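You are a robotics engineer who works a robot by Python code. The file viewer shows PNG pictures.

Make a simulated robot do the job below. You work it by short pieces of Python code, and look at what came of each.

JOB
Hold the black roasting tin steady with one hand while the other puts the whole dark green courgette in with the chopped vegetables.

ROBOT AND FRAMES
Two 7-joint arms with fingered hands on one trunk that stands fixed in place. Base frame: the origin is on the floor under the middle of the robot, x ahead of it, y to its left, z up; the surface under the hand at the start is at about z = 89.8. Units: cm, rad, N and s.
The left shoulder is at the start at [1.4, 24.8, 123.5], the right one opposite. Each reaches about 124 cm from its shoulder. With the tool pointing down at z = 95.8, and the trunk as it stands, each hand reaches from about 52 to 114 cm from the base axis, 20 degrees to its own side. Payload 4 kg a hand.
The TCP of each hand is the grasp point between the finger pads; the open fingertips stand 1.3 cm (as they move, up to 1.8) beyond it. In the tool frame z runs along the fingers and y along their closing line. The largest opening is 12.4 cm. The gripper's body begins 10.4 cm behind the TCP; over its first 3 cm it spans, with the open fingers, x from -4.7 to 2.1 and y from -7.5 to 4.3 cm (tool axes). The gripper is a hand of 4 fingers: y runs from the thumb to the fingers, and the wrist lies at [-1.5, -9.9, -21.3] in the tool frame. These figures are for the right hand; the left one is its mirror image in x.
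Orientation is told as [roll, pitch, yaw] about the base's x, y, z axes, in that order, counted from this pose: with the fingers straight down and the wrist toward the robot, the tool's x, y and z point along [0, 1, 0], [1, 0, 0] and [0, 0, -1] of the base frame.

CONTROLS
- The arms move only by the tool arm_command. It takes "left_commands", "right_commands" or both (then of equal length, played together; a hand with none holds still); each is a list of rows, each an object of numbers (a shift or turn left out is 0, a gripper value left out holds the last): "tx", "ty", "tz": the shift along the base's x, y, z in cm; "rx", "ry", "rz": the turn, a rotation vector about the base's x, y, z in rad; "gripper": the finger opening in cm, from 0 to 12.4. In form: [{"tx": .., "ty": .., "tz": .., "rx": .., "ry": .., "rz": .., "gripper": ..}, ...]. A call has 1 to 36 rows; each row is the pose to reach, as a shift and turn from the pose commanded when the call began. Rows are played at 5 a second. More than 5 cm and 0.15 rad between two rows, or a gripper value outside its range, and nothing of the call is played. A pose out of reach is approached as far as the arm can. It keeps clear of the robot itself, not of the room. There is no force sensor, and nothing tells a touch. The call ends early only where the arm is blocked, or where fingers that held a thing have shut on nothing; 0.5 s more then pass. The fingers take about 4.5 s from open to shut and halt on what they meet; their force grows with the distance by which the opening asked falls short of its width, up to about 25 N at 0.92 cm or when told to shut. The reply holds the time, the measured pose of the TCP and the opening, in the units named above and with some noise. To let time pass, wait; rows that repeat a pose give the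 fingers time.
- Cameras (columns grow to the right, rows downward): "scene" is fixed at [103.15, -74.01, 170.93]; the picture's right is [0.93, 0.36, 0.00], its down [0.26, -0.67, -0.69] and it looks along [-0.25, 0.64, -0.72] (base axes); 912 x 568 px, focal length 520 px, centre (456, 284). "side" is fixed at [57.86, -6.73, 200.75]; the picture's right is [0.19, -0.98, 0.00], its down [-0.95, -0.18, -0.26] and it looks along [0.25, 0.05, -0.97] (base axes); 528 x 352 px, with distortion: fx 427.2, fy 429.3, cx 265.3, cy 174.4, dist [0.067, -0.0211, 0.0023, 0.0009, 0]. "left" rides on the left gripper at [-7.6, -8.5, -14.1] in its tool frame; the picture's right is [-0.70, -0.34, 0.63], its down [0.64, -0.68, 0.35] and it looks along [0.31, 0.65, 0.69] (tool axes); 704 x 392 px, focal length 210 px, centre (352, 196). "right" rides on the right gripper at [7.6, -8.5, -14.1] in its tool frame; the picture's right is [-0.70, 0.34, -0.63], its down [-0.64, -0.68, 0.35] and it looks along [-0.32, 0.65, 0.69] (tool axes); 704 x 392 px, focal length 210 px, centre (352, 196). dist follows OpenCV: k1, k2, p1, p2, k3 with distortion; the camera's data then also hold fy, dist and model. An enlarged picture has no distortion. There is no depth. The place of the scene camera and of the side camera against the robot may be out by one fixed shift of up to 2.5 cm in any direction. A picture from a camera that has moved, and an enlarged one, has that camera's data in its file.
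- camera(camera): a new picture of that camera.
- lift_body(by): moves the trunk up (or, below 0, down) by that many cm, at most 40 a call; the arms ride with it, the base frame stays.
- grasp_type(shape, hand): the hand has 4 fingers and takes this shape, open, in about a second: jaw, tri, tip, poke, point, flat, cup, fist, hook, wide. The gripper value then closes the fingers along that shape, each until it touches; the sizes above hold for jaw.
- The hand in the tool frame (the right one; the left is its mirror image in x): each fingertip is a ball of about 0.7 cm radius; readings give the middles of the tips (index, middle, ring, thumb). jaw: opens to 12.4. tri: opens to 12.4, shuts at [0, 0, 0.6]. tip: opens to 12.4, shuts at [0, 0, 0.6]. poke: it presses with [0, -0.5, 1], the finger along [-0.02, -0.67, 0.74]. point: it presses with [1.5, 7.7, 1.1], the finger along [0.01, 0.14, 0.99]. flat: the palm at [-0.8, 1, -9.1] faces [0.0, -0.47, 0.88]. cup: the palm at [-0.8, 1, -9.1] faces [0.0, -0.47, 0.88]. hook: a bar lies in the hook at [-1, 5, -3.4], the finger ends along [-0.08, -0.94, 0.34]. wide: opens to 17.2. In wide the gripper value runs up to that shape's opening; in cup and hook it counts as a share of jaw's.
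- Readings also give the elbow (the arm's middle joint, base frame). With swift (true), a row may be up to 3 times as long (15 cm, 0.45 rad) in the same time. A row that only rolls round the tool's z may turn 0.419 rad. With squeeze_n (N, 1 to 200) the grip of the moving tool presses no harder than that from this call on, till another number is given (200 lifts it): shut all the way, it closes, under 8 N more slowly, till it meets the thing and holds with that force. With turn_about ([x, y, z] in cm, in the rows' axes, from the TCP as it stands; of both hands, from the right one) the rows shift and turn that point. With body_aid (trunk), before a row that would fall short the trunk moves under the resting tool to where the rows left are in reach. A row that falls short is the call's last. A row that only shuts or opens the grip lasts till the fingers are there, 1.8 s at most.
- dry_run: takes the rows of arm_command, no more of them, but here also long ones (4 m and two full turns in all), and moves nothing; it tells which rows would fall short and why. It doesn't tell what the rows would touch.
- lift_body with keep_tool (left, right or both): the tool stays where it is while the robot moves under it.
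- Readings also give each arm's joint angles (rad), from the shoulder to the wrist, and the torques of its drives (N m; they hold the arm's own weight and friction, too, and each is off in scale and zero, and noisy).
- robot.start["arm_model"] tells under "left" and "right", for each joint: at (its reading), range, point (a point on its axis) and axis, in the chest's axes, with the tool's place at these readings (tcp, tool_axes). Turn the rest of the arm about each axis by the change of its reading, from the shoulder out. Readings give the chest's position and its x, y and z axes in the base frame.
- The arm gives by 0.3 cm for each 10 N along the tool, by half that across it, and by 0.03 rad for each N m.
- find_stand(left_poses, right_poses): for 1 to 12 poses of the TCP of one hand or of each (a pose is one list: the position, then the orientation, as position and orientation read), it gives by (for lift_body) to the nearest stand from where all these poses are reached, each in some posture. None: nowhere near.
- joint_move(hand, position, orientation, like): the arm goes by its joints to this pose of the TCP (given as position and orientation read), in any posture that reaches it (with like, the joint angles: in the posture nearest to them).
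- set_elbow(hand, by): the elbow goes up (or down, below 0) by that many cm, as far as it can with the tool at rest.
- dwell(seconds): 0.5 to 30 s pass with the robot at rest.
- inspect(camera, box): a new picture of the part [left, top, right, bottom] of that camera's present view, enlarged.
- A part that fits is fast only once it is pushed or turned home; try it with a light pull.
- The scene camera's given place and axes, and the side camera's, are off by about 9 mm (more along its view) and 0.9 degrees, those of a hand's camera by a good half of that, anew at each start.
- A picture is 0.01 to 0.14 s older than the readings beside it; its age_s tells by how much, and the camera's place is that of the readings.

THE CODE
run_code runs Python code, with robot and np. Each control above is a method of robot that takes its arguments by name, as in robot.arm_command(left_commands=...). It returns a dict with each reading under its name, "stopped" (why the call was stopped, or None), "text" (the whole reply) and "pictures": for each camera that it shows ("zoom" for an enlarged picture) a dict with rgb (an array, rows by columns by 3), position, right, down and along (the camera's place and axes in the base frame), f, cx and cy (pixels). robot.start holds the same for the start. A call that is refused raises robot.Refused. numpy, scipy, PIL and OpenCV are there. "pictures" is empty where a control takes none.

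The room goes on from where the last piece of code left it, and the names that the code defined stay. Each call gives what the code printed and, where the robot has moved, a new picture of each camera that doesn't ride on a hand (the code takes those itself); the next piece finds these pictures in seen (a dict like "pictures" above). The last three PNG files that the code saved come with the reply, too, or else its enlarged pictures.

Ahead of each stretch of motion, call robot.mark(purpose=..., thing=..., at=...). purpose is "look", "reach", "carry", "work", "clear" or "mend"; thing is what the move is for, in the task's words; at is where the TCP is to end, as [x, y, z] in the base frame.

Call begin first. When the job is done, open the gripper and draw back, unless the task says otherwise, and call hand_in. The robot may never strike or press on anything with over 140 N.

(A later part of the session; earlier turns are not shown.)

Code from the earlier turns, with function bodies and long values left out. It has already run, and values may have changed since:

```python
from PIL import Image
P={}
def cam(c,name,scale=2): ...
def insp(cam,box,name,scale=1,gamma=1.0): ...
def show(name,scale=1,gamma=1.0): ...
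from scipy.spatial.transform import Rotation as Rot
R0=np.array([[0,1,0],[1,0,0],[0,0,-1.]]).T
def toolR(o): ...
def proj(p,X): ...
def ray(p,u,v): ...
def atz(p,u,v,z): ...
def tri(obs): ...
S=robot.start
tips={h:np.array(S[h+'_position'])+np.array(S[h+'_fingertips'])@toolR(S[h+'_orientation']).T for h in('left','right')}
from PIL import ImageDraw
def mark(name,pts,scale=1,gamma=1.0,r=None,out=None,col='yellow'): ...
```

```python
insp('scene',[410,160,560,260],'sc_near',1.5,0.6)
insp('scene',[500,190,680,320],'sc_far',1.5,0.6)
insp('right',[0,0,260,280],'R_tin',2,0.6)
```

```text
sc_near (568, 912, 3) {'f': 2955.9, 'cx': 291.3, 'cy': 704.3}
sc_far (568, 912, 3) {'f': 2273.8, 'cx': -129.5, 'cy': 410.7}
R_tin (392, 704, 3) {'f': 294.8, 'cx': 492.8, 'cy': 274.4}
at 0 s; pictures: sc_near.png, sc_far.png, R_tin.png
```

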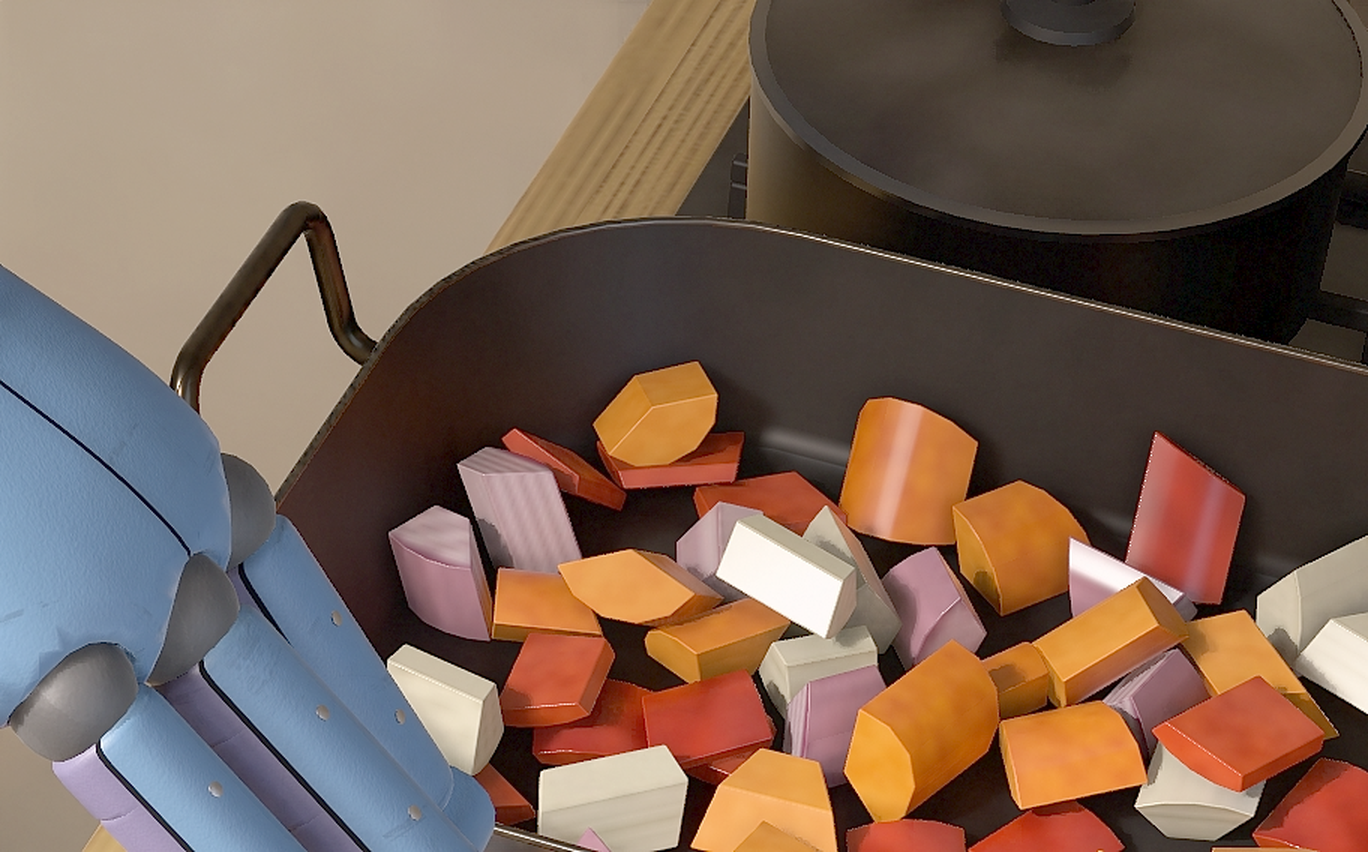

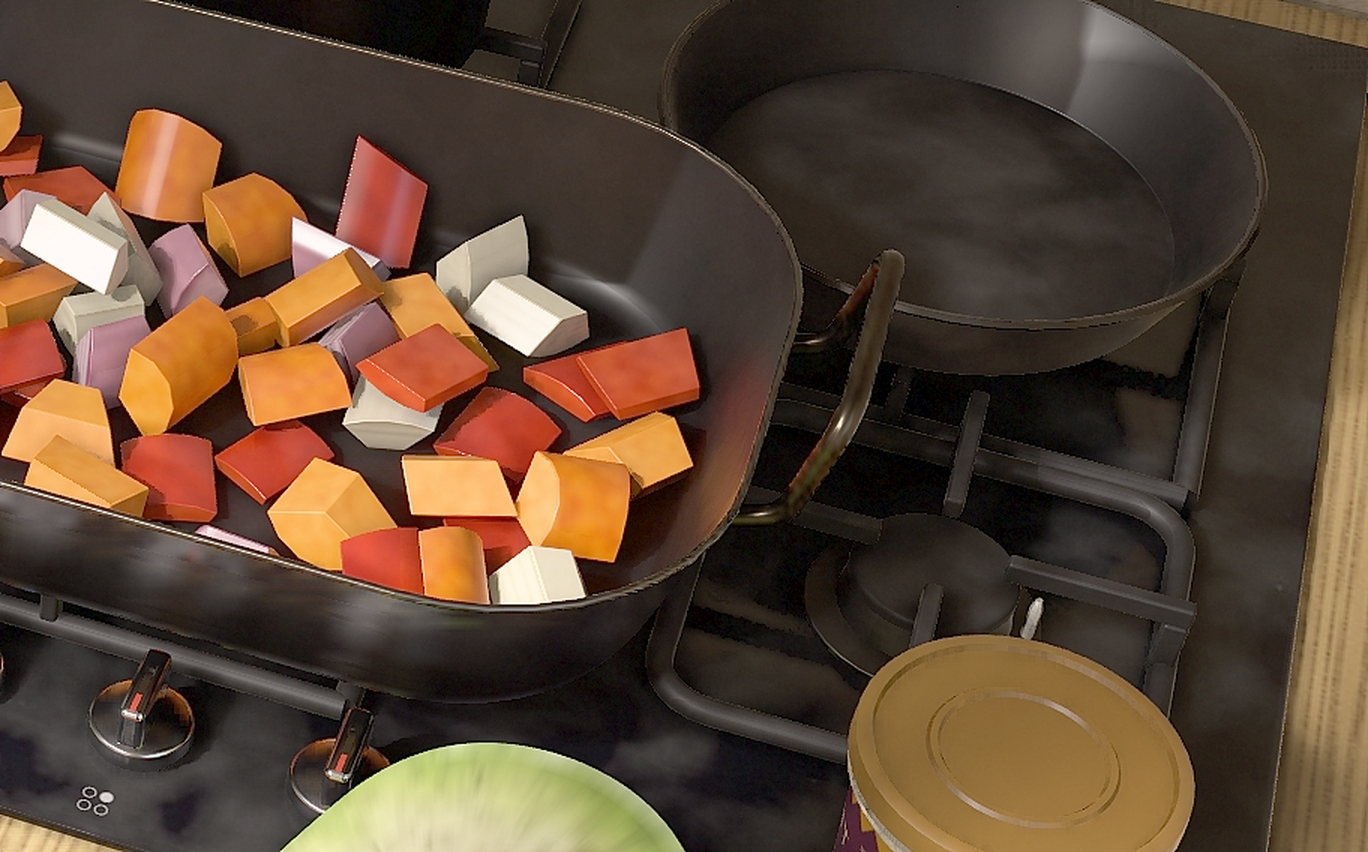

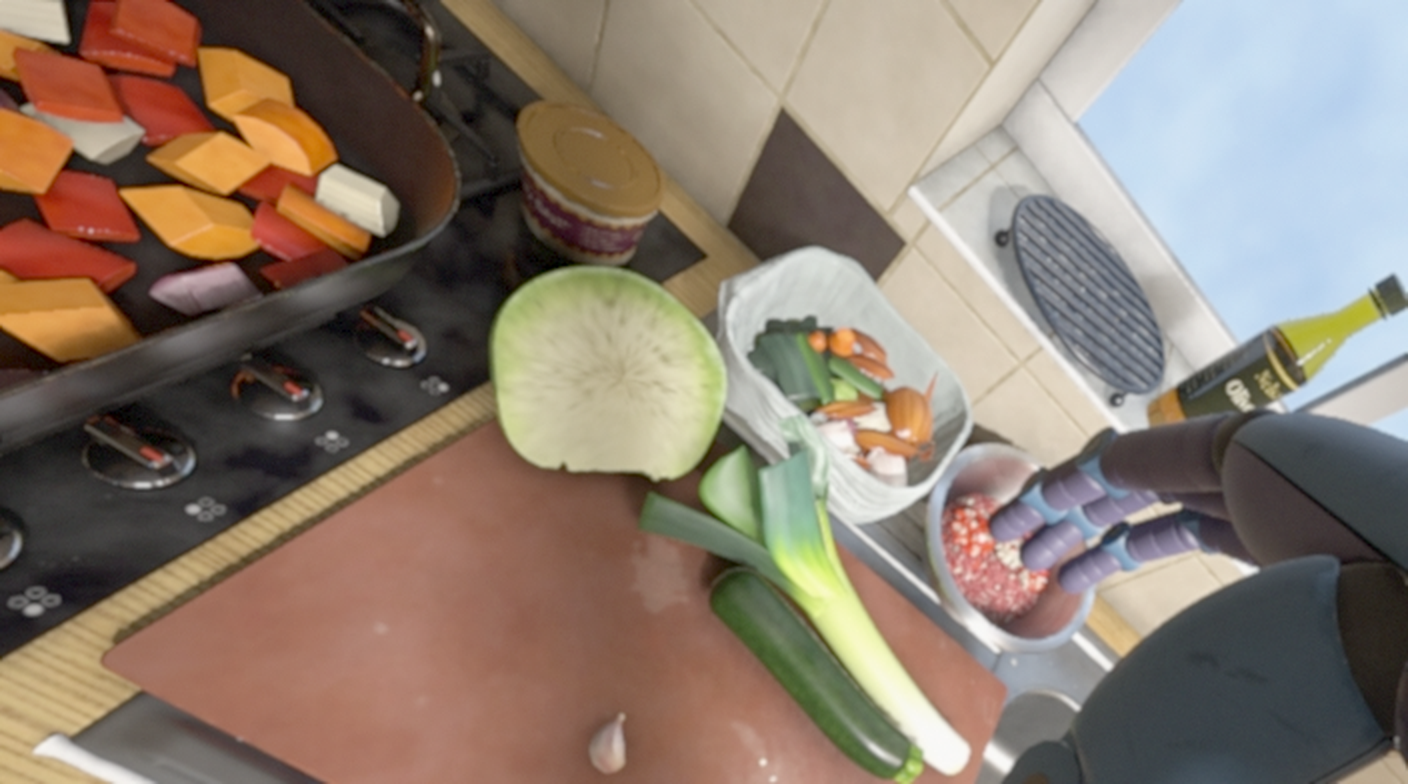

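```python
from scipy.optimize import least_squares
SC={'R_cou':2,'sc_cou2':1.5,'si_cou2':2.5,'sc_rt':1.5,'sc_lt':1.5,'si_lt':2.5,'L0':2,'si_near':2.5,'si_far':2.5,'L_tin':2,'sc_near':1.5,'sc_far':1.5,'R_tin':2,'sc_tin':1,'sc_cou':1,'si_cou':2,'R0':2}
def camof(n): return {'R':'right','L':'left'}.get(n[0]) or {'sc':'scene','si':'side'}[n[:2]]
known=[('sc_rt',208,382,tips['right'][3]),('sc_rt',997,757,tips['right'][2]),('sc_lt',363,544,tips['left'][3]),('sc_lt',897,663,tips['left'][0]),
('si_lt',714,254,tips['left'][0]),('si_lt',648,245,tips['left'][1]),('si_lt',583,221,tips['left'][2]),('si_cou2',955,147,tips['right'][0]),('si_cou2',1043,163,tips['right'][1]),
('R_cou',1043,83,tips['right'][0]),('R_cou',1098,135,tips['right'][1]),('R_cou',1165,173,tips['right'][2]),
('L_tin',438,468,tips['left'][0]),('L_tin',409,495,tips['left'][1]),('L_tin',373,516,tips['left'][2])]
feat={'crA':[('R_cou',618,500),('sc_cou2',437,348),('si_cou2',718,658)],
'crB':[('R_cou',566,654),('sc_cou2',248,325),('si_cou2',751,879)],
'crC':[('R_cou',636,531),('sc_cou2',401,380)],
'gar':[('R_cou',371,420),('sc_cou2',494,54),('si_cou2',338,669)],
'gar2':[('R_cou',753,544),('sc_cou2',390,540)],
'i1':[('si_near',1094,527),('sc_rt',938,639),('R_tin',33,609)],
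'i2':[('si_near',1116,309),('sc_rt',1196,699),('R_tin',193,510)],
'i3':[('si_near',1158,91),('sc_far',106,797),('R_tin',333,434)],
'i4':[('si_far',1084,767),('R_tin',442,387)],
'hob':[('si_near',1096,692),('sc_rt',747,618)],
'salt':[('si_far',1018,80),('sc_far',1022,757),('L_tin',842,100),('R_tin',588,157)],
'o1':[('si_near',280,257),('sc_near',698,362),('L_tin',1094,608)],
'o2':[('si_near',195,292),('sc_near',636,378),('L_tin',1069,658)],
'o3':[('si_near',248,393),('sc_near',594,425),('L_tin',1157,686)],
'w1':[('si_near',519,229),('sc_near',717,573),('L_tin',1176,496)],
'w2':[('si_near',584,126),('sc_near',830,638),('L_tin',1122,440)],
'fh':[('si_lt',640,560),('L_tin',553,712),('sc_tin',516,47)],
'knob':[('si_lt',928,730),('L_tin',728,665),('sc_tin',431,62)],
'leaf':[('si_cou2',110,226),('R_cou',401,92)],
}
cams=['scene','side','left','right']
def corr(p,c):
    q=dict(p); Rm=Rot.from_rotvec(c[3:]).as_matrix()
    q['position']=p['position']+c[:3]
    for k in('right','down','along'): q[k]=Rm@p[k]
    return q
names=list(feat)
X0=[tri([(P[n],u/SC[n],v/SC[n]) for n,u,v in feat[k]])[0] for k in names]
def res(x,verbose=False):
    C={c:x[6*i:6*i+6] for i,c in enumerate(cams)}; r=[]
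    for c in cams:
        s=(1.5,0.015) if c in('scene','side') else (0.4,0.008)
        r+=list(C[c][:3]/s[0])+list(C[c][3:]/s[1])
    def e(n,u,v,X,k):
        q=corr(P[n],C[camof(n)]); d=(proj(q,X)[0]-np.array([u,v])/SC[n])/q['f']*((X-q['position'])@q['along'])
        if verbose: print(k,n,d.round(2))
        return list(d/0.1)
    for n,u,v,X in known: r+=e(n,u,v,X,'tip')
    for i,k in enumerate(names):
        for n,u,v in feat[k]: r+=e(n,u,v,x[24+3*i:27+3*i],k)
    return np.array(r)
sol=least_squares(res,np.r_[np.zeros(24),np.ravel(X0)],loss='soft_l1')
CC={c:sol.x[6*i:6*i+6] for i,c in enumerate(cams)}
np.set_printoptions(suppress=True,precision=3)
print(CC); res(sol.x,True)
F={k:sol.x[24+3*i:27+3*i] for i,k in enumerate(names)}
for k in F: print(k,F[k])
```

```text
{'scene': array([ 0.332,  0.553, -1.434,  0.015, -0.001,  0.008]), 'side': array([-0.139, -0.003,  0.145,  0.001,  0.004,  0.005]), 'left': array([-0.189,  0.174,  0.128,  0.006,  0.008,  0.002]), 'right': array([ 0.364,  0.038, -0.346, -0.004, -0.   , -0.006])}
tip sc_rt [ 0.05 -0.02]
tip sc_rt [-0.04  0.05]
tip sc_lt [ 0.03 -0.08]
tip sc_lt [ 0.01 -0.  ]
tip si_lt [0.01 0.05]
tip si_lt [0.06 0.01]
tip si_lt [-0.05 -0.03]
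tip si_cou2 [-0.01 -0.01]
tip si_cou2 [ 0.05 -0.  ]
tip R_cou [-0.02 -0.03]
tip R_cou [-0.02 -0.01]
tip R_cou [-0.    0.01]
tip L_tin [ 0.01 -0.01]
tip L_tin [0.03 0.05]
tip L_tin [0.   0.02]
crA R_cou [0.02 0.01]
crA sc_cou2 [ 0.01 -0.  ]
crA si_cou2 [-0.02  0.01]
crB R_cou [ 0.02 -0.03]
crB sc_cou2 [-0.01 -0.  ]
crB si_cou2 [-0.01  0.04]
crC R_cou [-0.   -0.02]
crC sc_cou2 [-0.03  0.  ]
gar R_cou [ 0.02 -0.04]
gar sc_cou2 [-0.01  0.  ]
gar si_cou2 [-0.01  0.04]
gar2 R_cou [0.   0.01]
gar2 sc_cou2 [ 0.01 -0.  ]
i1 si_near [-0.   -0.03]
i1 sc_rt [0. 0.]
i1 R_tin [-0.01  0.03]
i2 si_near [0.02 0.  ]
i2 sc_rt [-0.    0.02]
i2 R_tin [-0.01 -0.02]
i3 si_near [ 0.05 -0.05]
i3 sc_far [ 0.04 -0.01]
i3 R_tin [-0.06  0.07]
i4 si_far [-0.    0.01]
i4 R_tin [ 0.01 -0.01]
hob si_near [-0.01 -0.02]
hob sc_rt [-0.02  0.  ]
salt si_far [0.02 0.11]
salt sc_far [-0.03 -0.11]
salt L_tin [-0.06  0.03]
salt R_tin [0.44 0.01]
o1 si_near [-0.28 -0.02]
o1 sc_near [0.31 0.06]
o1 L_tin [ 0.22 -0.  ]
o2 si_near [0.2  0.05]
o2 sc_near [ 1.62 -0.05]
o2 L_tin [0.  0.1]
o3 si_near [ 0.02 -0.01]
o3 sc_near [-0.07 -0.01]
o3 L_tin [-0.03 -0.01]
w1 si_near [-0.05 -0.07]
w1 sc_near [-0.    0.03]
w1 L_tin [0.04 0.01]
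w2 si_near [-0.06 -0.09]
w2 sc_near [-0.06  0.04]
w2 L_tin [ 0.02 -0.01]
fh si_lt [-0.02  0.03]
fh L_tin [-0.04 -0.06]
fh sc_tin [-0.04  0.02]
knob si_lt [-0.02  0.06]
knob L_tin [-0.1  -0.11]
knob sc_tin [-0.09  0.02]
leaf si_cou2 [ 0.04 -0.06]
leaf R_cou [-0.06  0.03]
crA [ 84.292 -38.07   91.494]
crB [ 78.658 -39.556  91.538]
crC [ 83.68  -39.416  91.465]
gar [ 81.914 -28.268  92.07 ]
gar2 [ 85.607 -44.187  92.065]
i1 [73.418 -5.849 90.634]
i2 [79.92  -5.283 90.546]
i3 [86.815 -5.287 90.568]
i4 [93.315 -5.808 90.48 ]
hob [68.713 -6.812 90.447]
salt [111.897  -0.018  97.611]
o1 [75.255 17.997 98.299]
o2 [74.204 20.144 96.109]
o3 [71.86  18.415 95.013]
w1 [77.731 11.725 96.667]
w2 [81.105 10.653 96.397]
fh [ 85.269  44.759 100.085]
knob [ 80.477  32.278 104.503]
leaf [ 92.759 -20.706  92.013]
at 0 s; pictures: none, as the robot has not moved
```

```python
for k in('o1','o2'): feat[k]=[o for o in feat[k] if o[0]!='sc_near']
feat['salt']=feat['salt'][:3]
sol=least_squares(res,sol.x,loss='soft_l1')
CC={c:sol.x[6*i:6*i+6] for i,c in enumerate(cams)}
F={k:sol.x[24+3*i:27+3*i] for i,k in enumerate(names)}
print(CC,F['crA'],F['hob'])
Q={n:corr(P[n],CC[camof(n)]) for n in SC}
def T(*obs): return tri([(Q[n],u/SC[n],v/SC[n]) for n,u,v in obs])
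def Z(n,u,v,z): return atz(Q[n],u/SC[n],v/SC[n],z)
print('handle L top',T(('si_near',308,603),('sc_near',304,215)))
print('handle R top',T(('si_near',628,663),('sc_near',187,370)))
print('handle L root',T(('si_near',348,548),('sc_near',368,354)))
print('far handle L',T(('si_far',512,126),('sc_far',890,262),('L_tin',735,220)))
print('far handle R',T(('si_far',785,180),('sc_far',845,425),('L_tin',833,133)))
# rim
rim_si=[('si_near',160,0),('si_near',130,140),('si_near',113,250),('si_near',135,375),('si_near',200,463),('si_near',300,530),('si_near',400,555),('si_near',550,585),('si_near',700,605),('si_near',830,580),('si_near',950,490),('si_near',1020,350),('si_near',1060,150),('si_far',50,850),('si_far',130,550),('si_far',200,360),('si_far',440,243),('si_far',650,275),('si_far',860,330),('si_far',1010,560),('si_far',965,850)]
rim_sc=[('sc_near',280,495),('sc_near',340,405),('sc_near',420,300),('sc_near',520,243),('sc_near',680,218),('sc_near',900,255),('sc_near',1300,348),('sc_far',660,128),('sc_far',800,280),('sc_far',760,450),('sc_far',680,570),('sc_far',500,610),('sc_far',200,535),('sc_far',5,482)]
rim_L=[('L_tin',1400,150),('L_tin',1100,92),('L_tin',900,155),('L_tin',720,350),('L_tin',850,505),('L_tin',1000,635),('L_tin',1270,731)]
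def sd(par,X):
    cx,cy,a,b,r,th=par[:6]
    d=X[:2]-[cx,cy]; c,s=np.cos(th),np.sin(th); d=np.abs([c*d[0]+s*d[1],-s*d[0]+c*d[1]])-[a-r,b-r]
    return np.linalg.norm(np.maximum(d,0))+min(max(d),0)-r
f=lambda par:[sd(par,Z(n,u,v,par[6])) for n,u,v in rim_si+rim_sc+rim_L]
s=least_squares(f,[85,9,17,12,7,0,101]);print('rim',s.x,s.fun);RIM=s.x
# tubes: tangent rays
def tube(obs,x0):
    def f(par):
        ys=np.linspace(-60,-20,400); t=(ys+37)/10
        C=np.c_[par[0]+par[1]*t+par[2]*t*t,ys,par[3]+par[4]*t]; rr=par[5]+par[6]*t
        out=[]
        for n,u,v in obs:
            q=Q[n];d=ray(q,u/SC[n],v/SC[n])
            out.append((np.linalg.norm(np.cross(C-q['position'],d),axis=1)-rr).min())
        return out
    s=least_squares(f,x0);print(s.x,s.fun);return s.x
cou=tube([('si_cou2',500,210),('si_cou2',650,270),('si_cou2',800,335),('si_cou2',950,397),('si_cou2',1050,427),('si_cou2',450,368),('si_cou2',600,427),('si_cou2',750,490),('si_cou2',900,550),('si_cou2',990,578),
('sc_cou2',700,175),('sc_cou2',610,295),('sc_cou2',520,412),('sc_cou2',450,520),('sc_cou2',830,245),('sc_cou2',740,372),('sc_cou2',660,480),('sc_cou2',590,590),
('R_cou',570,285),('R_cou',660,380),('R_cou',750,475),('R_cou',650,212),('R_cou',740,318),('R_cou',820,408)],[90,0.2,0,93.5,0,2.2,0])
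leek=tube([('si_cou2',700,252),('si_cou2',850,330),('si_cou2',1000,392),('si_cou2',800,142),('si_cou2',950,228),('si_cou2',1080,290),
('sc_cou2',780,388),('sc_cou2',690,510),('sc_cou2',600,630),('sc_cou2',530,725),('sc_cou2',920,447),('sc_cou2',820,555),('sc_cou2',730,675),('sc_cou2',650,790),('R_cou',800,250),('R_cou',860,330),('R_cou',930,420)],[95,0.3,0,93.5,0,2,0])
print('blossom end',Z('si_cou2',357,270,93.5),Z('sc_cou2',805,92,94),'stem',T(('sc_cou2',465,722),('R_cou',885,520)))
```

```text
{'scene': array([ 0.533,  0.5  , -1.276,  0.014,  0.   ,  0.009]), 'side': array([-0.113,  0.221,  0.189, -0.001,  0.004,  0.004]), 'left': array([-0.197,  0.258,  0.098,  0.004,  0.007,  0.   ]), 'right': array([ 0.255,  0.071, -0.328, -0.006, -0.002, -0.004])} [ 84.292 -38.142  91.45 ] [68.674 -6.846 90.428]
handle L top (array([ 65.6  ,  13.516, 103.404]), [0.11, 0.11])
handle R top (array([ 65.838,   5.103, 104.335]), [0.15, 0.15])
handle L root (array([67.458, 13.545, 99.552]), [0.22, 0.22])
far handle L (array([104.794,  13.299, 103.308]), [0.14, 0.12, 0.11])
far handle R (array([104.796,   5.578, 102.989]), [0.04, 0.03, 0.04])
rim [ 85.1     9.554  17.395  12.493   8.543  -0.004 100.032] [ 0.261  0.057 -0.04   0.032 -0.058  0.011  0.024  0.015 -0.086 -0.013
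  0.023  0.153  0.135 -0.124 -0.119  0.039  0.022  0.021 -0.024 -0.004
  0.153 -0.036  0.006  0.032  0.121  0.12   0.119  0.165 -0.089  0.032
  0.159  0.248  0.12  -0.137 -0.096 -0.196 -0.159 -0.347 -0.121 -0.148
 -0.192 -0.075]
[90.843  2.182  0.234 93.423 -0.15   2.142  0.066] [-0.072  0.036 -0.045 -0.125  0.057  0.008 -0.082 -0.005  0.068 -0.05
  0.019 -0.003  0.116 -0.008  0.007  0.079 -0.022  0.071  0.037 -0.065
 -0.036  0.038  0.007 -0.03 ]
[96.466  3.615  0.69  92.917 -0.108  1.9    0.197] [-0.053  0.024 -0.079  0.029 -0.129 -0.146  0.13  -0.087 -0.043  0.106
  0.068 -0.038  0.045  0.059 -0.04   0.108  0.046]
blossom end [ 92.247 -27.086  93.5  ] [ 92.097 -27.079  94.   ] stem (array([ 89.639, -48.828,  93.603]), [0.36, 0.36])
at 0 s; pictures: none, as the robot has not moved
```

```python
print('wall/counter line',Z('si_lt',725,0,89.8),Z('si_lt',440,880,89.8),Z('L_tin',425,510,89.8),Z('L_tin',520,730,89.8))
print('counter front',Z('si_near',20,675,89.8),Z('si_near',1100,878,89.8))
for z in (103,103.3,103.6):
    print(z,Z('si_near',350,618,z),Z('si_near',580,662,z),Z('sc_near',280,240,z),Z('sc_near',205,340,z))
def cur(r,h): return np.array(r[h+'_position']),np.array(r[h+'_orientation'])
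def row(p0,o0,p,o,g=None):
    rv=(Rot.from_euler('xyz',o)*Rot.from_euler('xyz',o0).inv()).as_rotvec()
    d=np.array(p)-p0
    r=dict(tx=float(d[0]),ty=float(d[1]),tz=float(d[2]),rx=float(rv[0]),ry=float(rv[1]),rz=float(rv[2]))
    if g is not None:r['gripper']=float(g)
    return r
pl,ol=cur(S,'left');pr,orr=cur(S,'right')
for pitch in(0,-0.3,-0.5):
    r=robot.dry_run(left_commands=[row(pl,ol,[63,9.5,111],[0,pitch,0]),row(pl,ol,[65.4,9,103.3],[0,pitch,0])])
    print(pitch,r['text'])
r=robot.dry_run(right_commands=[row(pr,orr,[91,-36.5,102],[0,0,-.22]),row(pr,orr,[91,-36.5,93.4],[0,0,-.22]),row(pr,orr,[89,-35,108],[0,0,-.22]),row(pr,orr,[86,9,110],[0,0,1.3]),row(pr,orr,[86,9,99],[0,0,1.3])])
print(r)
```

```text
wall/counter line [109.879  53.35   89.8  ] [75.531 53.185 89.8  ] [118.608  53.14   89.8  ] [89.378 53.4   89.8  ]
counter front [63.126 24.14  89.8  ] [63.52  -7.965 89.8  ]
103 [ 65.559  12.498 103.   ] [ 65.606   6.404 103.   ] [ 65.148  12.725 103.   ] [ 65.094   8.108 103.   ]
103.3 [ 65.535  12.439 103.3  ] [ 65.582   6.365 103.3  ] [ 65.321  12.336 103.3  ] [ 65.268   7.74  103.3  ]
103.6 [ 65.511  12.381 103.6  ] [ 65.557   6.325 103.6  ] [ 65.495  11.948 103.6  ] [ 65.442   7.373 103.6  ]
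0 every row is in reach
left fingertips at the last pose, as now bent (base frame): [[72.1, 8.2, 102.9], [72.1, 9.9, 102.9], [72.2, 11.6, 103.4], [58.3, 9.0, 103.3]]
-0.3 every row is in reach
left fingertips at the last pose, as now bent (base frame): [[71.9, 8.2, 105.0], [71.9, 9.9, 105.0], [71.9, 11.6, 105.5], [58.6, 9.0, 101.3]]
-0.5 every row is in reach
left fingertips at the last pose, as now bent (base frame): [[71.5, 8.2, 106.3], [71.5, 9.9, 106.3], [71.3, 11.6, 106.8], [59.2, 9.0, 100.0]]
{'stopped': None, 'text': 'right hand would fall short: row 4, 5 (row 4: joint 7 at its end (1 is at the shoulder); short by 15.8 cm and 0.541 rad; another posture of the arm reaches the last pose; with body_aid the robot looks for a place from which the rows are in reach)\nright fingertips at the last pose, as now bent (base frame): [[86.9, 16.0, 98.7], [88.6, 15.5, 98.7], [90.2, 15.2, 99.2], [84.0, 2.5, 99.1]]', 'right hand would fall short': 'row 4, 5 (row 4: joint 7 at its end (1 is at the shoulder); short by 15.8 cm and 0.541 rad; another posture of the arm reaches the last pose; with body_aid the robot looks for a place from which the rows are in reach)', 'right fingertips at the last pose, as now bent (base frame)': [[86.9, 16.0, 98.7], [88.6, 15.5, 98.7], [90.2, 15.2, 99.2], [84.0, 2.5, 99.1]], 'pictures': {}}
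at 0 s; pictures: scene, side
```

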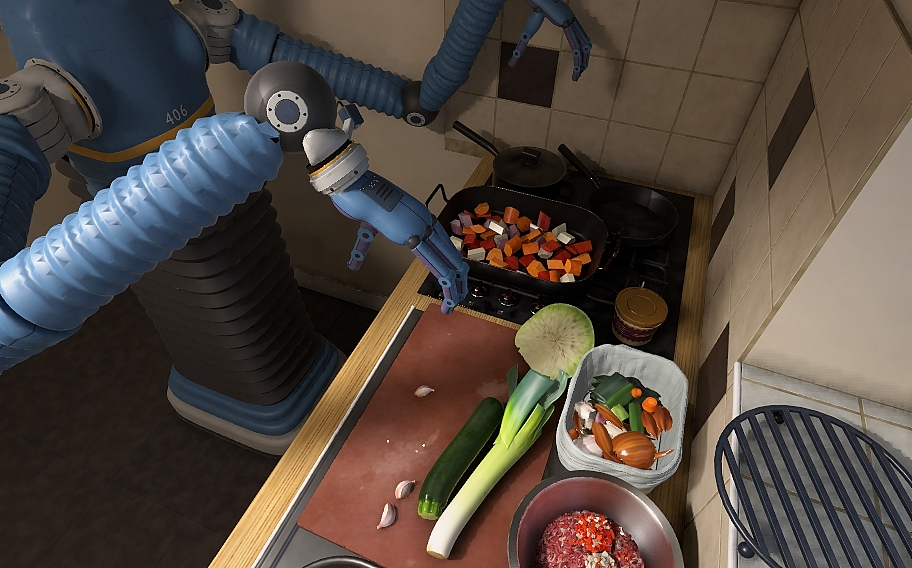

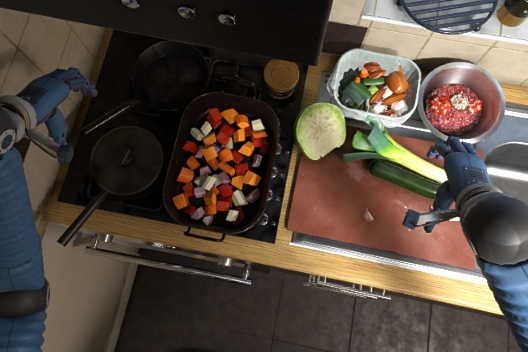

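```python
AM=S['arm_model']
def fk(h,q,rd=S):
    m=AM[h];Rm=np.eye(3);t=np.zeros(3);pts=[];axs=[]
    for i in range(7):
        p=np.array(m['point'][i]);a=np.array(m['axis'][i]);a/=np.linalg.norm(a)
        pts.append(Rm@p+t);axs.append(Rm@a)
        Ri=Rot.from_rotvec(a*(q[i]-m['at'][i])).as_matrix()
        t=t+Rm@(p-Ri@p);Rm=Rm@Ri
    C=np.array(rd['chest axes']).T;c=np.array(rd['chest position'])
    return C@(Rm@m['tcp']+t)+c,C@Rm@np.array(m['tool_axes']).T,np.array(pts)@C.T+c,np.array(axs)@C.T
def ik(h,q,p,o,rd=S):
    q=np.array(q,float);Rg=toolR(o)
    for _ in range(30):
        x,Rm,pts,axs=fk(h,q,rd)
        e=np.r_[(p-x)/100,Rot.from_matrix(Rg@Rm.T).as_rotvec()]
        if np.linalg.norm(e)<1e-4:break
        J=np.r_[np.cross(axs,(x-pts)/100).T,axs.T]
        q+=J.T@np.linalg.solve(J@J.T+1e-4*np.eye(6),e)
    return q
def sim(h,q,wps,rd=S):
    x,Rm,_,_=fk(h,q,rd);p0=x;o0=Rot.from_matrix(Rm@R0.T).as_euler('xyz')
    for p,o in wps:
        p=np.array(p,float);o=np.array(o,float)
        for s in np.linspace(0,1,21)[1:]:
            q=ik(h,q,p0+(p-p0)*s,o0+(o-o0)*s,rd)
        pts=fk(h,q,rd)[2];print(p,o,'q',q.round(2),'elbow',pts[3].round(0),'wrist',pts[5].round(0));p0,o0=p,o
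    return q
print(fk('right',S['right_joint angles'])[0])
for pitch in(-0.3,-0.6):
    sim('left',S['left_joint angles'],[([63,9.5,111],[0,pitch,0]),([65.4,9,103.3],[0,pitch,0])])
q=sim('right',S['right_joint angles'],[([91,-36.5,102],[0,0,-.22]),([91,-36.5,93.4],[0,0,-.22]),([89,-35,108],[0,0,-.22])])
for yaw in(1.3,0.8,-1.0,-1.3,-1.57):
    sim('right',q,[([86,9,110],[0,0,yaw]),([86,9,99],[0,0,yaw])])
    r=robot.dry_run(right_commands=[row(pr,orr,[91,-36.5,102],[0,0,-.22]),row(pr,orr,[91,-36.5,93.4],[0,0,-.22]),row(pr,orr,[89,-35,108],[0,0,-.22]),row(pr,orr,[86,9,110],[0,0,yaw]),row(pr,orr,[86,9,99],[0,0,yaw])])
    print(yaw,r['text'].split('\n')[0])
```

```text
[ 79.955 -33.078 124.18 ]
[ 63.    9.5 111. ] [ 0.  -0.3  0. ] q [ 0.76  0.24 -0.49  2.29  0.12 -1.99  0.58] elbow [38. 35. 88.] wrist [ 47.  11. 128.]
[ 65.4   9.  103.3] [ 0.  -0.3  0. ] q [ 0.64  0.28 -0.53  2.24  0.06 -1.82  0.6 ] elbow [33. 37. 84.] wrist [ 50.  11. 121.]
[ 63.    9.5 111. ] [ 0.  -0.6  0. ] q [ 0.64  0.29 -0.54  2.39 -0.11 -1.72  0.58] elbow [33. 38. 84.] wrist [ 43.  11. 123.]
[ 65.4   9.  103.3] [ 0.  -0.6  0. ] q [ 0.52  0.32 -0.58  2.32 -0.18 -1.53  0.64] elbow [28. 40. 81.] wrist [ 45.  11. 115.]
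[ 91.  -36.5 102. ] [ 0.    0.   -0.22] q [ 1.33  0.78 -1.15  1.43 -2.26  1.32 -2.32] elbow [ 40. -59. 115.] wrist [ 81. -36. 123.]
[ 91.  -36.5  93.4] [ 0.    0.   -0.22] q [ 1.24  0.78 -1.18  1.42 -2.31  1.22 -2.28] elbow [ 39. -59. 111.] wrist [ 81. -36. 115.]
[ 89. -35. 108.] [ 0.    0.   -0.22] q [ 1.38  0.79 -1.14  1.5  -2.23  1.41 -2.3 ] elbow [ 40. -59. 117.] wrist [ 79. -34. 129.]
[ 86.   9. 110.] [0.  0.  1.3] q [ 1.43  0.23 -1.11  1.19 -1.62  1.31 -3.57] elbow [ 52. -34. 117.] wrist [ 85.  -1. 131.]
[86.  9. 99.] [0.  0.  1.3] q [ 1.32  0.25 -1.15  1.2  -1.67  1.21 -3.61] elbow [ 51. -34. 111.] wrist [ 85.  -1. 120.]
1.3 right hand would fall short: row 4, 5 (row 4: joint 7 at its end (1 is at the shoulder); short by 15.8 cm and 0.541 rad; another posture of the arm reaches the last pose; with body_aid the robot looks for a place from which the rows are in reach)
[ 86.   9. 110.] [0.  0.  0.8] q [ 1.44  0.27 -1.17  1.33 -1.93  1.25 -2.95] elbow [ 52. -36. 117.] wrist [ 80.   1. 131.]
[86.  9. 99.] [0.  0.  0.8] q [ 1.33  0.29 -1.21  1.34 -2.    1.14 -2.95] elbow [ 51. -36. 112.] wrist [ 80.   1. 120.]
0.8 every row is in reach
[ 86.   9. 110.] [ 0.  0. -1.] q [ 1.49  0.02 -1.23  1.12 -2.46  2.07 -1.34] elbow [ 53. -22. 120.] wrist [ 79.  17. 131.]
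[86.  9. 99.] [ 0.  0. -1.] q [ 1.38  0.03 -1.28  1.14 -2.51  1.98 -1.28] elbow [ 53. -23. 114.] wrist [ 79.  17. 120.]
-1.0 every row is in reach
[ 86.   9. 110.] [ 0.   0.  -1.3] q [ 1.49 -0.05 -1.19  0.99 -2.47  2.2  -1.13] elbow [ 53. -19. 120.] wrist [ 82.  18. 131.]
[86.  9. 99.] [ 0.   0.  -1.3] q [ 1.38 -0.04 -1.23  1.   -2.51  2.11 -1.07] elbow [ 52. -19. 114.] wrist [ 82.  18. 120.]
-1.3 every row is in reach
[ 86.   9. 110.] [ 0.    0.   -1.57] q [ 1.49 -0.12 -1.13  0.85 -2.47  2.29 -0.94] elbow [ 53. -15. 120.] wrist [ 84.  19. 131.]
[86.  9. 99.] [ 0.    0.   -1.57] q [ 1.37 -0.11 -1.17  0.87 -2.5   2.21 -0.88] elbow [ 52. -16. 114.] wrist [ 84.  19. 120.]
-1.57 every row is in reach
at 0 s; pictures: scene, side
```

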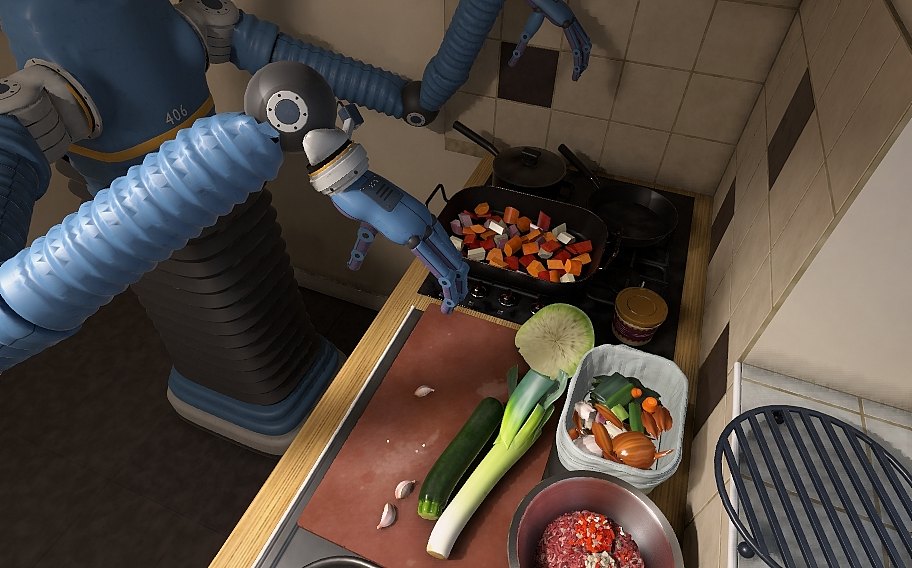

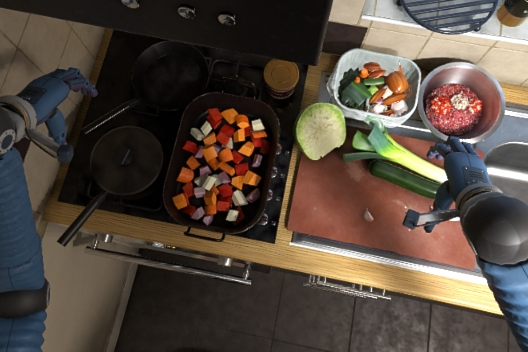

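```python
def ease(s): return s*s*(3-2*s)
cmd={'left':(pl.copy(),np.zeros(3)),'right':(pr.copy(),np.zeros(3))}
def play(L=None,R=None,dry=False,**kw):
    a={}
    for h,W in(('left',L),('right',R)):
        if W is not None: a[h+'_commands']=[row(*cmd[h],*w) for w in W]
    if dry: return robot.dry_run(**a)
    r=robot.arm_command(**a,**kw)
    for h,W in(('left',L),('right',R)):
        if W is not None: cmd[h]=(np.array(W[-1][0],float),np.array(W[-1][1],float))
    global last; last=r
    print(r['text'])
    return r
def line(h,p,o,n,g=None):
    p0,o0=cmd[h]
    return [(p0+(np.array(p)-p0)*ease(i/n),o0+(np.array(o)-o0)*ease(i/n),g) for i in range(1,n+1)]
Lw=line('left',[68,19,116.5],[0,-0.4,0],15,5.5)
Rw=line('right',[90.2,-36.3,101],[0,-0.15,-0.23],15,5.8)
sim('left',S['left_joint angles'],[Lw[-1][:2]]);sim('right',S['right_joint angles'],[Rw[-1][:2]])
d=play(Lw,Rw,dry=True);print(d['text'])
if d['text'].startswith('every'):
    robot.mark(purpose='reach',thing='dark green courgette (right hand), black roasting tin (left hand)',at=[90.2,-36.3,101])
    r=play(Lw,Rw)
    print(r['pictures'].keys())
```

```text
[ 68.   19.  116.5] [ 0.  -0.4  0. ] q [ 0.79  0.33 -0.3   2.24  0.22 -1.87  0.46] elbow [38. 41. 90.] wrist [ 51.  21. 132.]
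[ 90.2 -36.3 101. ] [ 0.   -0.15 -0.23] q [ 1.28  0.83 -1.16  1.55 -2.41  1.24 -2.2 ] elbow [ 38. -61. 113.] wrist [ 77. -35. 121.]
every row is in reach
left fingertips at the last pose, as now bent (base frame): [[74.3, 18.2, 118.9], [74.3, 19.9, 118.9], [74.2, 21.6, 119.4], [61.5, 19.0, 113.8]]
right fingertips at the last pose, as now bent (base frame): [[96.9, -37.0, 101.7], [96.6, -38.6, 101.7], [96.2, -40.3, 102.3], [83.4, -34.6, 100.1]]
t: 2.2
left_position: [79.54, 31.72, 122.5]
left_orientation: [0.004, -0.036, -0.016]
left_gripper_width: 5.27
left_shape: jaw
left_fingertips: [[-0.81, 3.21, 0.5], [0.93, 3.29, 0.54], [2.54, 3.64, 0.0], [0.05, -3.35, 0.72]]
left_joint angles: [1.082, 0.4, -0.213, 1.735, 0.506, -2.0, 0.274]
left_joint torques: [39.32, 4.46, 6.03, 8.52, 0.14, 0.19, 0.22]
left_elbow: [45.09, 44.73, 103.1]
right_position: [81.79, -33.95, 121.11]
right_orientation: [0.0, -0.011, -0.028]
right_gripper_width: 5.79
right_shape: jaw
right_fingertips: [[0.82, 3.34, 0.49], [-0.86, 3.53, 0.56], [-2.5, 3.66, -0.06], [-0.05, -3.72, 0.67]]
right_joint angles: [1.503, 0.876, -1.054, 1.665, -2.044, 1.529, -2.44]
right_joint torques: [33.99, 1.61, 19.71, 1.18, -0.39, -0.49, 0.02]
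right_elbow: [37.1, -62.73, 122.26]
left joints allow a turn about the tool's z of: [3.316, -2.618]
right joints allow a turn about the tool's z of: [5.585, -0.524]
trunk travel left (down, up): [-39.1, 8.7]
chest position: [-1.82, -0.09, 123.35]
chest axes: [[0.9997, 0.0006, -0.0255], [-0.0006, 1.0, 0.0014], [0.0255, -0.0014, 0.9997]]
stopped in row 5 (left hand): the arm was blocked; the commanded pose is now the measured one
dict_keys([])
at 2 s; pictures: scene, side
```

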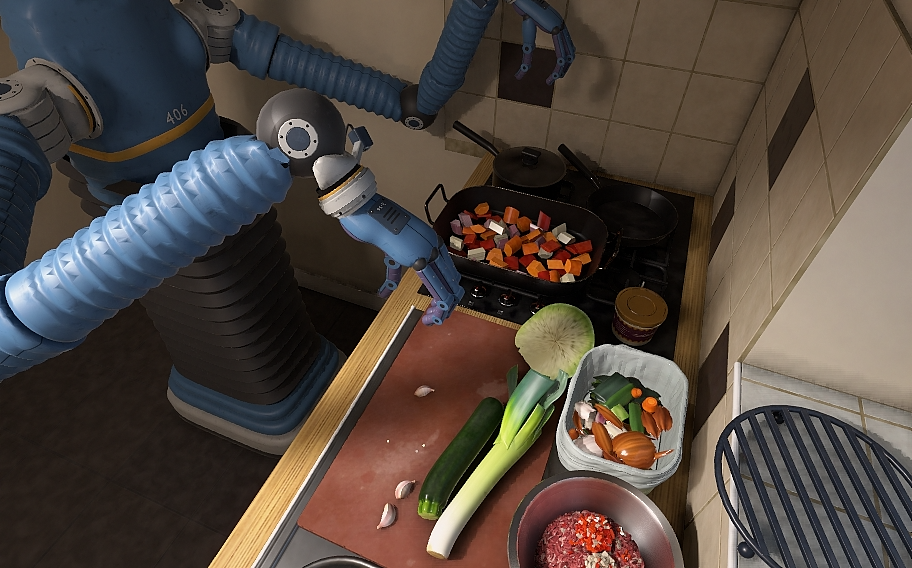

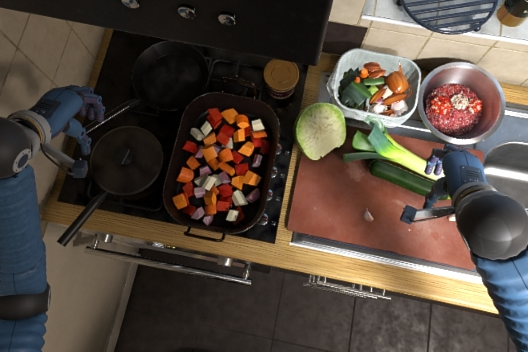

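```python
insp('side',[0,250,140,352],'si_el',2.5,0.6)
insp('scene',[340,50,500,160],'sc_el',1.5,0.6)
q=np.array(last['left_joint angles']);x,Rm,pts,axs=fk('left',q,last);print(x,pts,axs)
print(last.keys())
```

```text
si_el (354, 528, 3) {'f': 1506.9, 'cx': 923.3, 'cy': -258.2}
sc_el (568, 912, 3) {'f': 2687.2, 'cx': 641.9, 'cy': 1208.3}
[ 78.903  31.758 123.129] [[  1.484  16.292 123.468]
 [  1.478  24.822 123.47 ]
 [ 14.021  30.906 116.48 ]
 [ 45.305  44.394 103.138]
 [ 54.817  41.752 115.458]
 [ 68.172  33.395 144.04 ]
 [ 71.658  33.347 139.787]] [[ 0.001 -1.    -0.001]
 [ 0.487 -0.     0.873]
 [-0.804 -0.39   0.448]
 [ 0.23  -0.9   -0.371]
 [-0.409  0.256 -0.876]
 [-0.227 -0.958 -0.174]
 [-0.633  0.009  0.774]]
dict_keys(['stopped', 'text', 't', 'left_position', 'left_orientation', 'left_gripper_width', 'left_shape', 'left_fingertips', 'left_joint angles', 'left_joint torques', 'left_elbow', 'right_position', 'right_orientation', 'right_gripper_width', 'right_shape', 'right_fingertips', 'right_joint angles', 'right_joint torques', 'right_elbow', "left joints allow a turn about the tool's z of", "right joints allow a turn about the tool's z of", 'trunk travel left (down, up)', 'chest position', 'chest axes', 'stopped in row 5 (left hand)', 'pictures'])
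at 2 s; pictures: si_el.png, sc_el.png
```

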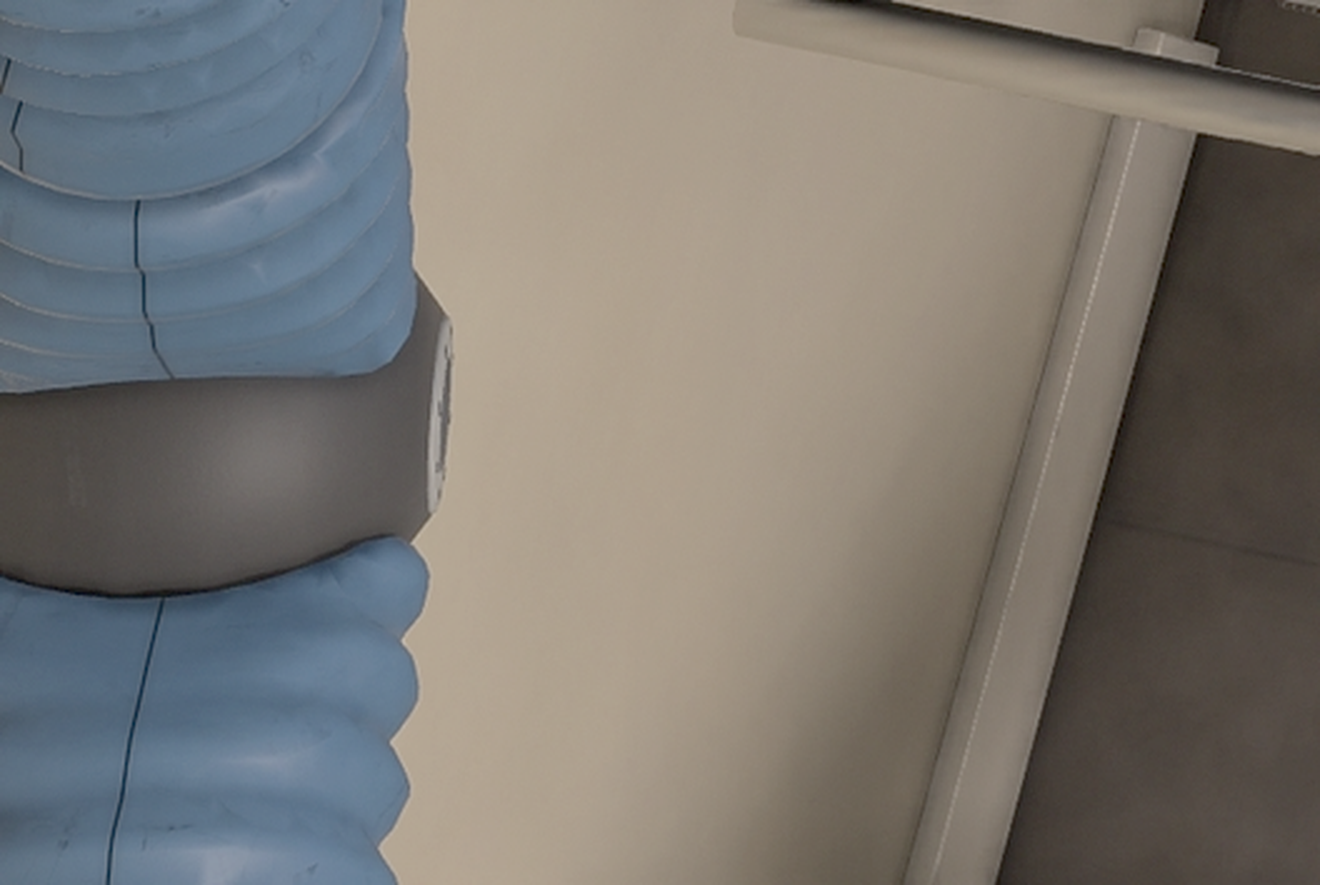

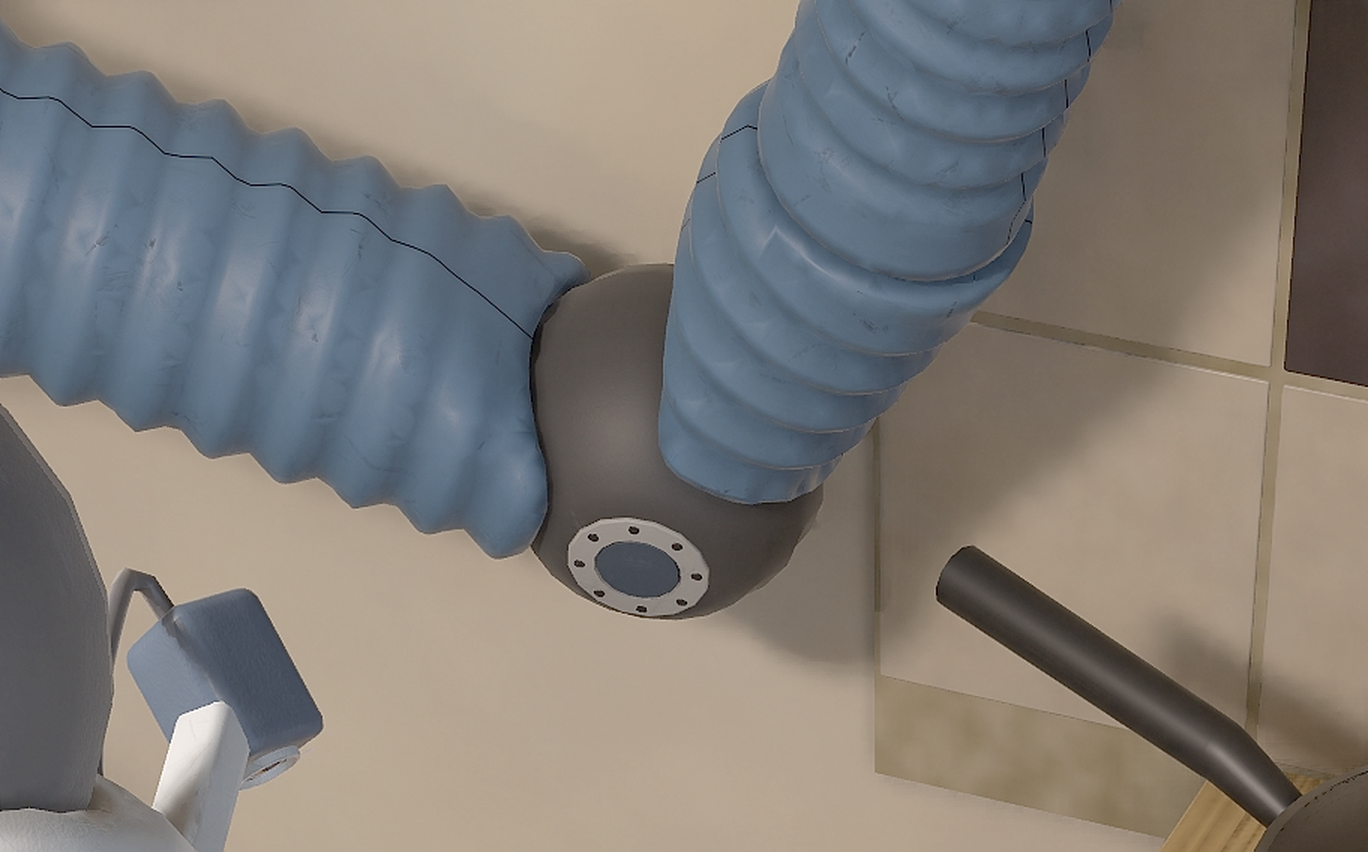

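```python
SC.update(si_el=2.5,sc_el=1.5)
for n in('si_el','sc_el'):Q[n]=corr(P[n],CC[camof(n)])
X,e=T(('si_el',442,418),('sc_el',638,568));print(X,e,np.linalg.norm(X-last['left_elbow']))
print('pot handle end',T(('sc_el',957,572),('sc_el',957,573)) if 0 else '')
cmd={'left':cur(last,'left'),'right':cur(last,'right')}
def family(h,q,p,o,n=8,step=0.1,rd=None):
    rd=rd or last
    q0=ik(h,q,np.array(p,float),o,rd);out=[]
    for sg in(-1,1):
        q=q0.copy();prev=None
        for i in range(n):
            x,Rm,pts,axs=fk(h,q,rd)
            J=np.r_[np.cross(axs,(x-pts)/100).T,axs.T];nv=np.linalg.svd(J)[2][-1]
            nv*=np.sign(nv[2])*sg if prev is None else np.sign(nv@prev);prev=nv
            if i or sg>0: out.append((sg*i,q.round(2),pts[3].round(1)))
            q=ik(h,q+nv*step,np.array(p,float),o,rd)
    for o_ in sorted(out,key=lambda a:a[0]):print(*o_)
q=np.array(last['left_joint angles'])
family('left',q,fk('left',q,last)[0],cmd['left'][1])
q2=sim('left',q,[([65.4,8.6,103.3],[0,-0.5,0])],last)
family('left',q2,[65.4,8.6,103.3],[0,-0.5,0])
```

```text
[ 46.607  39.889 100.91 ] [0.06, 0.06] 5.525202217024262
pot handle end 
-7 [ 1.22  0.69 -0.58  1.73  0.86 -1.79  0.55] [ 41.3  56.3 111.5]
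-6 [ 1.2   0.65 -0.52  1.73  0.81 -1.83  0.52] [ 41.9  54.9 110.1]
-5 [ 1.17  0.61 -0.47  1.73  0.77 -1.86  0.48] [ 42.5  53.4 108.7]
-4 [ 1.15  0.57 -0.41  1.73  0.72 -1.89  0.45] [ 43.1  51.7 107.4]
-3 [ 1.13  0.53 -0.36  1.73  0.67 -1.92  0.41] [ 43.7  50.  106.2]
-2 [ 1.11  0.49 -0.31  1.73  0.62 -1.95  0.36] [ 44.3  48.2 105.1]
-1 [ 1.1   0.44 -0.26  1.73  0.56 -1.98  0.32] [ 44.8  46.3 104.1]
0 [ 1.08  0.4  -0.21  1.73  0.5  -2.    0.28] [ 45.3  44.4 103.2]
1 [ 1.07  0.36 -0.17  1.73  0.45 -2.03  0.23] [ 45.8  42.4 102.5]
2 [ 1.07  0.31 -0.13  1.73  0.39 -2.04  0.18] [ 46.3  40.4 101.9]
3 [ 1.06  0.27 -0.08  1.73  0.33 -2.06  0.13] [ 46.7  38.4 101.4]
4 [ 1.06  0.23 -0.04  1.73  0.27 -2.08  0.08] [ 47.1  36.3 101. ]
5 [ 1.06  0.18 -0.    1.73  0.21 -2.09  0.03] [ 47.4  34.3 100.7]
6 [ 1.06  0.14  0.04  1.73  0.15 -2.09 -0.02] [ 47.7  32.2 100.6]
7 [ 1.06  0.1   0.07  1.73  0.08 -2.1  -0.08] [ 48.   30.2 100.5]
[ 65.4   8.6 103.3] [ 0.  -0.5  0. ] q [ 0.56  0.3  -0.57  2.3  -0.1  -1.64  0.62] elbow [30. 38. 82.] wrist [ 46.  10. 117.]
-7 [ 0.85  0.59 -0.91  2.3   0.08 -1.64  1.04] [36.  51.4 94.8]
-6 [ 0.8   0.56 -0.85  2.3   0.06 -1.64  0.98] [35.2 50.  92.7]
-5 [ 0.75  0.52 -0.8   2.3   0.03 -1.65  0.92] [34.5 48.4 90.7]
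-4 [ 0.71  0.48 -0.75  2.3   0.01 -1.65  0.86] [33.6 46.7 88.8]
-3 [ 0.67  0.44 -0.7   2.3  -0.02 -1.65  0.81] [32.8 44.9 86.9]
-2 [ 0.63  0.4  -0.65  2.3  -0.05 -1.65  0.74] [31.9 42.8 85.1]
-1 [ 0.59  0.35 -0.61  2.3  -0.07 -1.64  0.68] [30.9 40.7 83.5]
0 [ 0.56  0.3  -0.57  2.3  -0.1  -1.64  0.62] [30.  38.4 82. ]
1 [ 0.53  0.25 -0.53  2.3  -0.13 -1.63  0.56] [29.  35.9 80.6]
2 [ 0.5   0.2  -0.49  2.3  -0.15 -1.62  0.49] [28.  33.4 79.4]
3 [ 0.47  0.14 -0.45  2.3  -0.18 -1.61  0.43] [27.  30.7 78.4]
4 [ 0.45  0.09 -0.41  2.3  -0.2  -1.6   0.37] [26.  28.  77.6]
5 [ 0.42  0.03 -0.38  2.3  -0.23 -1.58  0.3 ] [24.9 25.1 76.9]
6 [ 0.4  -0.03 -0.34  2.3  -0.25 -1.57  0.24] [23.9 22.2 76.5]
7 [ 0.38 -0.09 -0.31  2.3  -0.28 -1.55  0.17] [22.9 19.3 76.3]
at 2 s; pictures: none, as the robot has not moved
```

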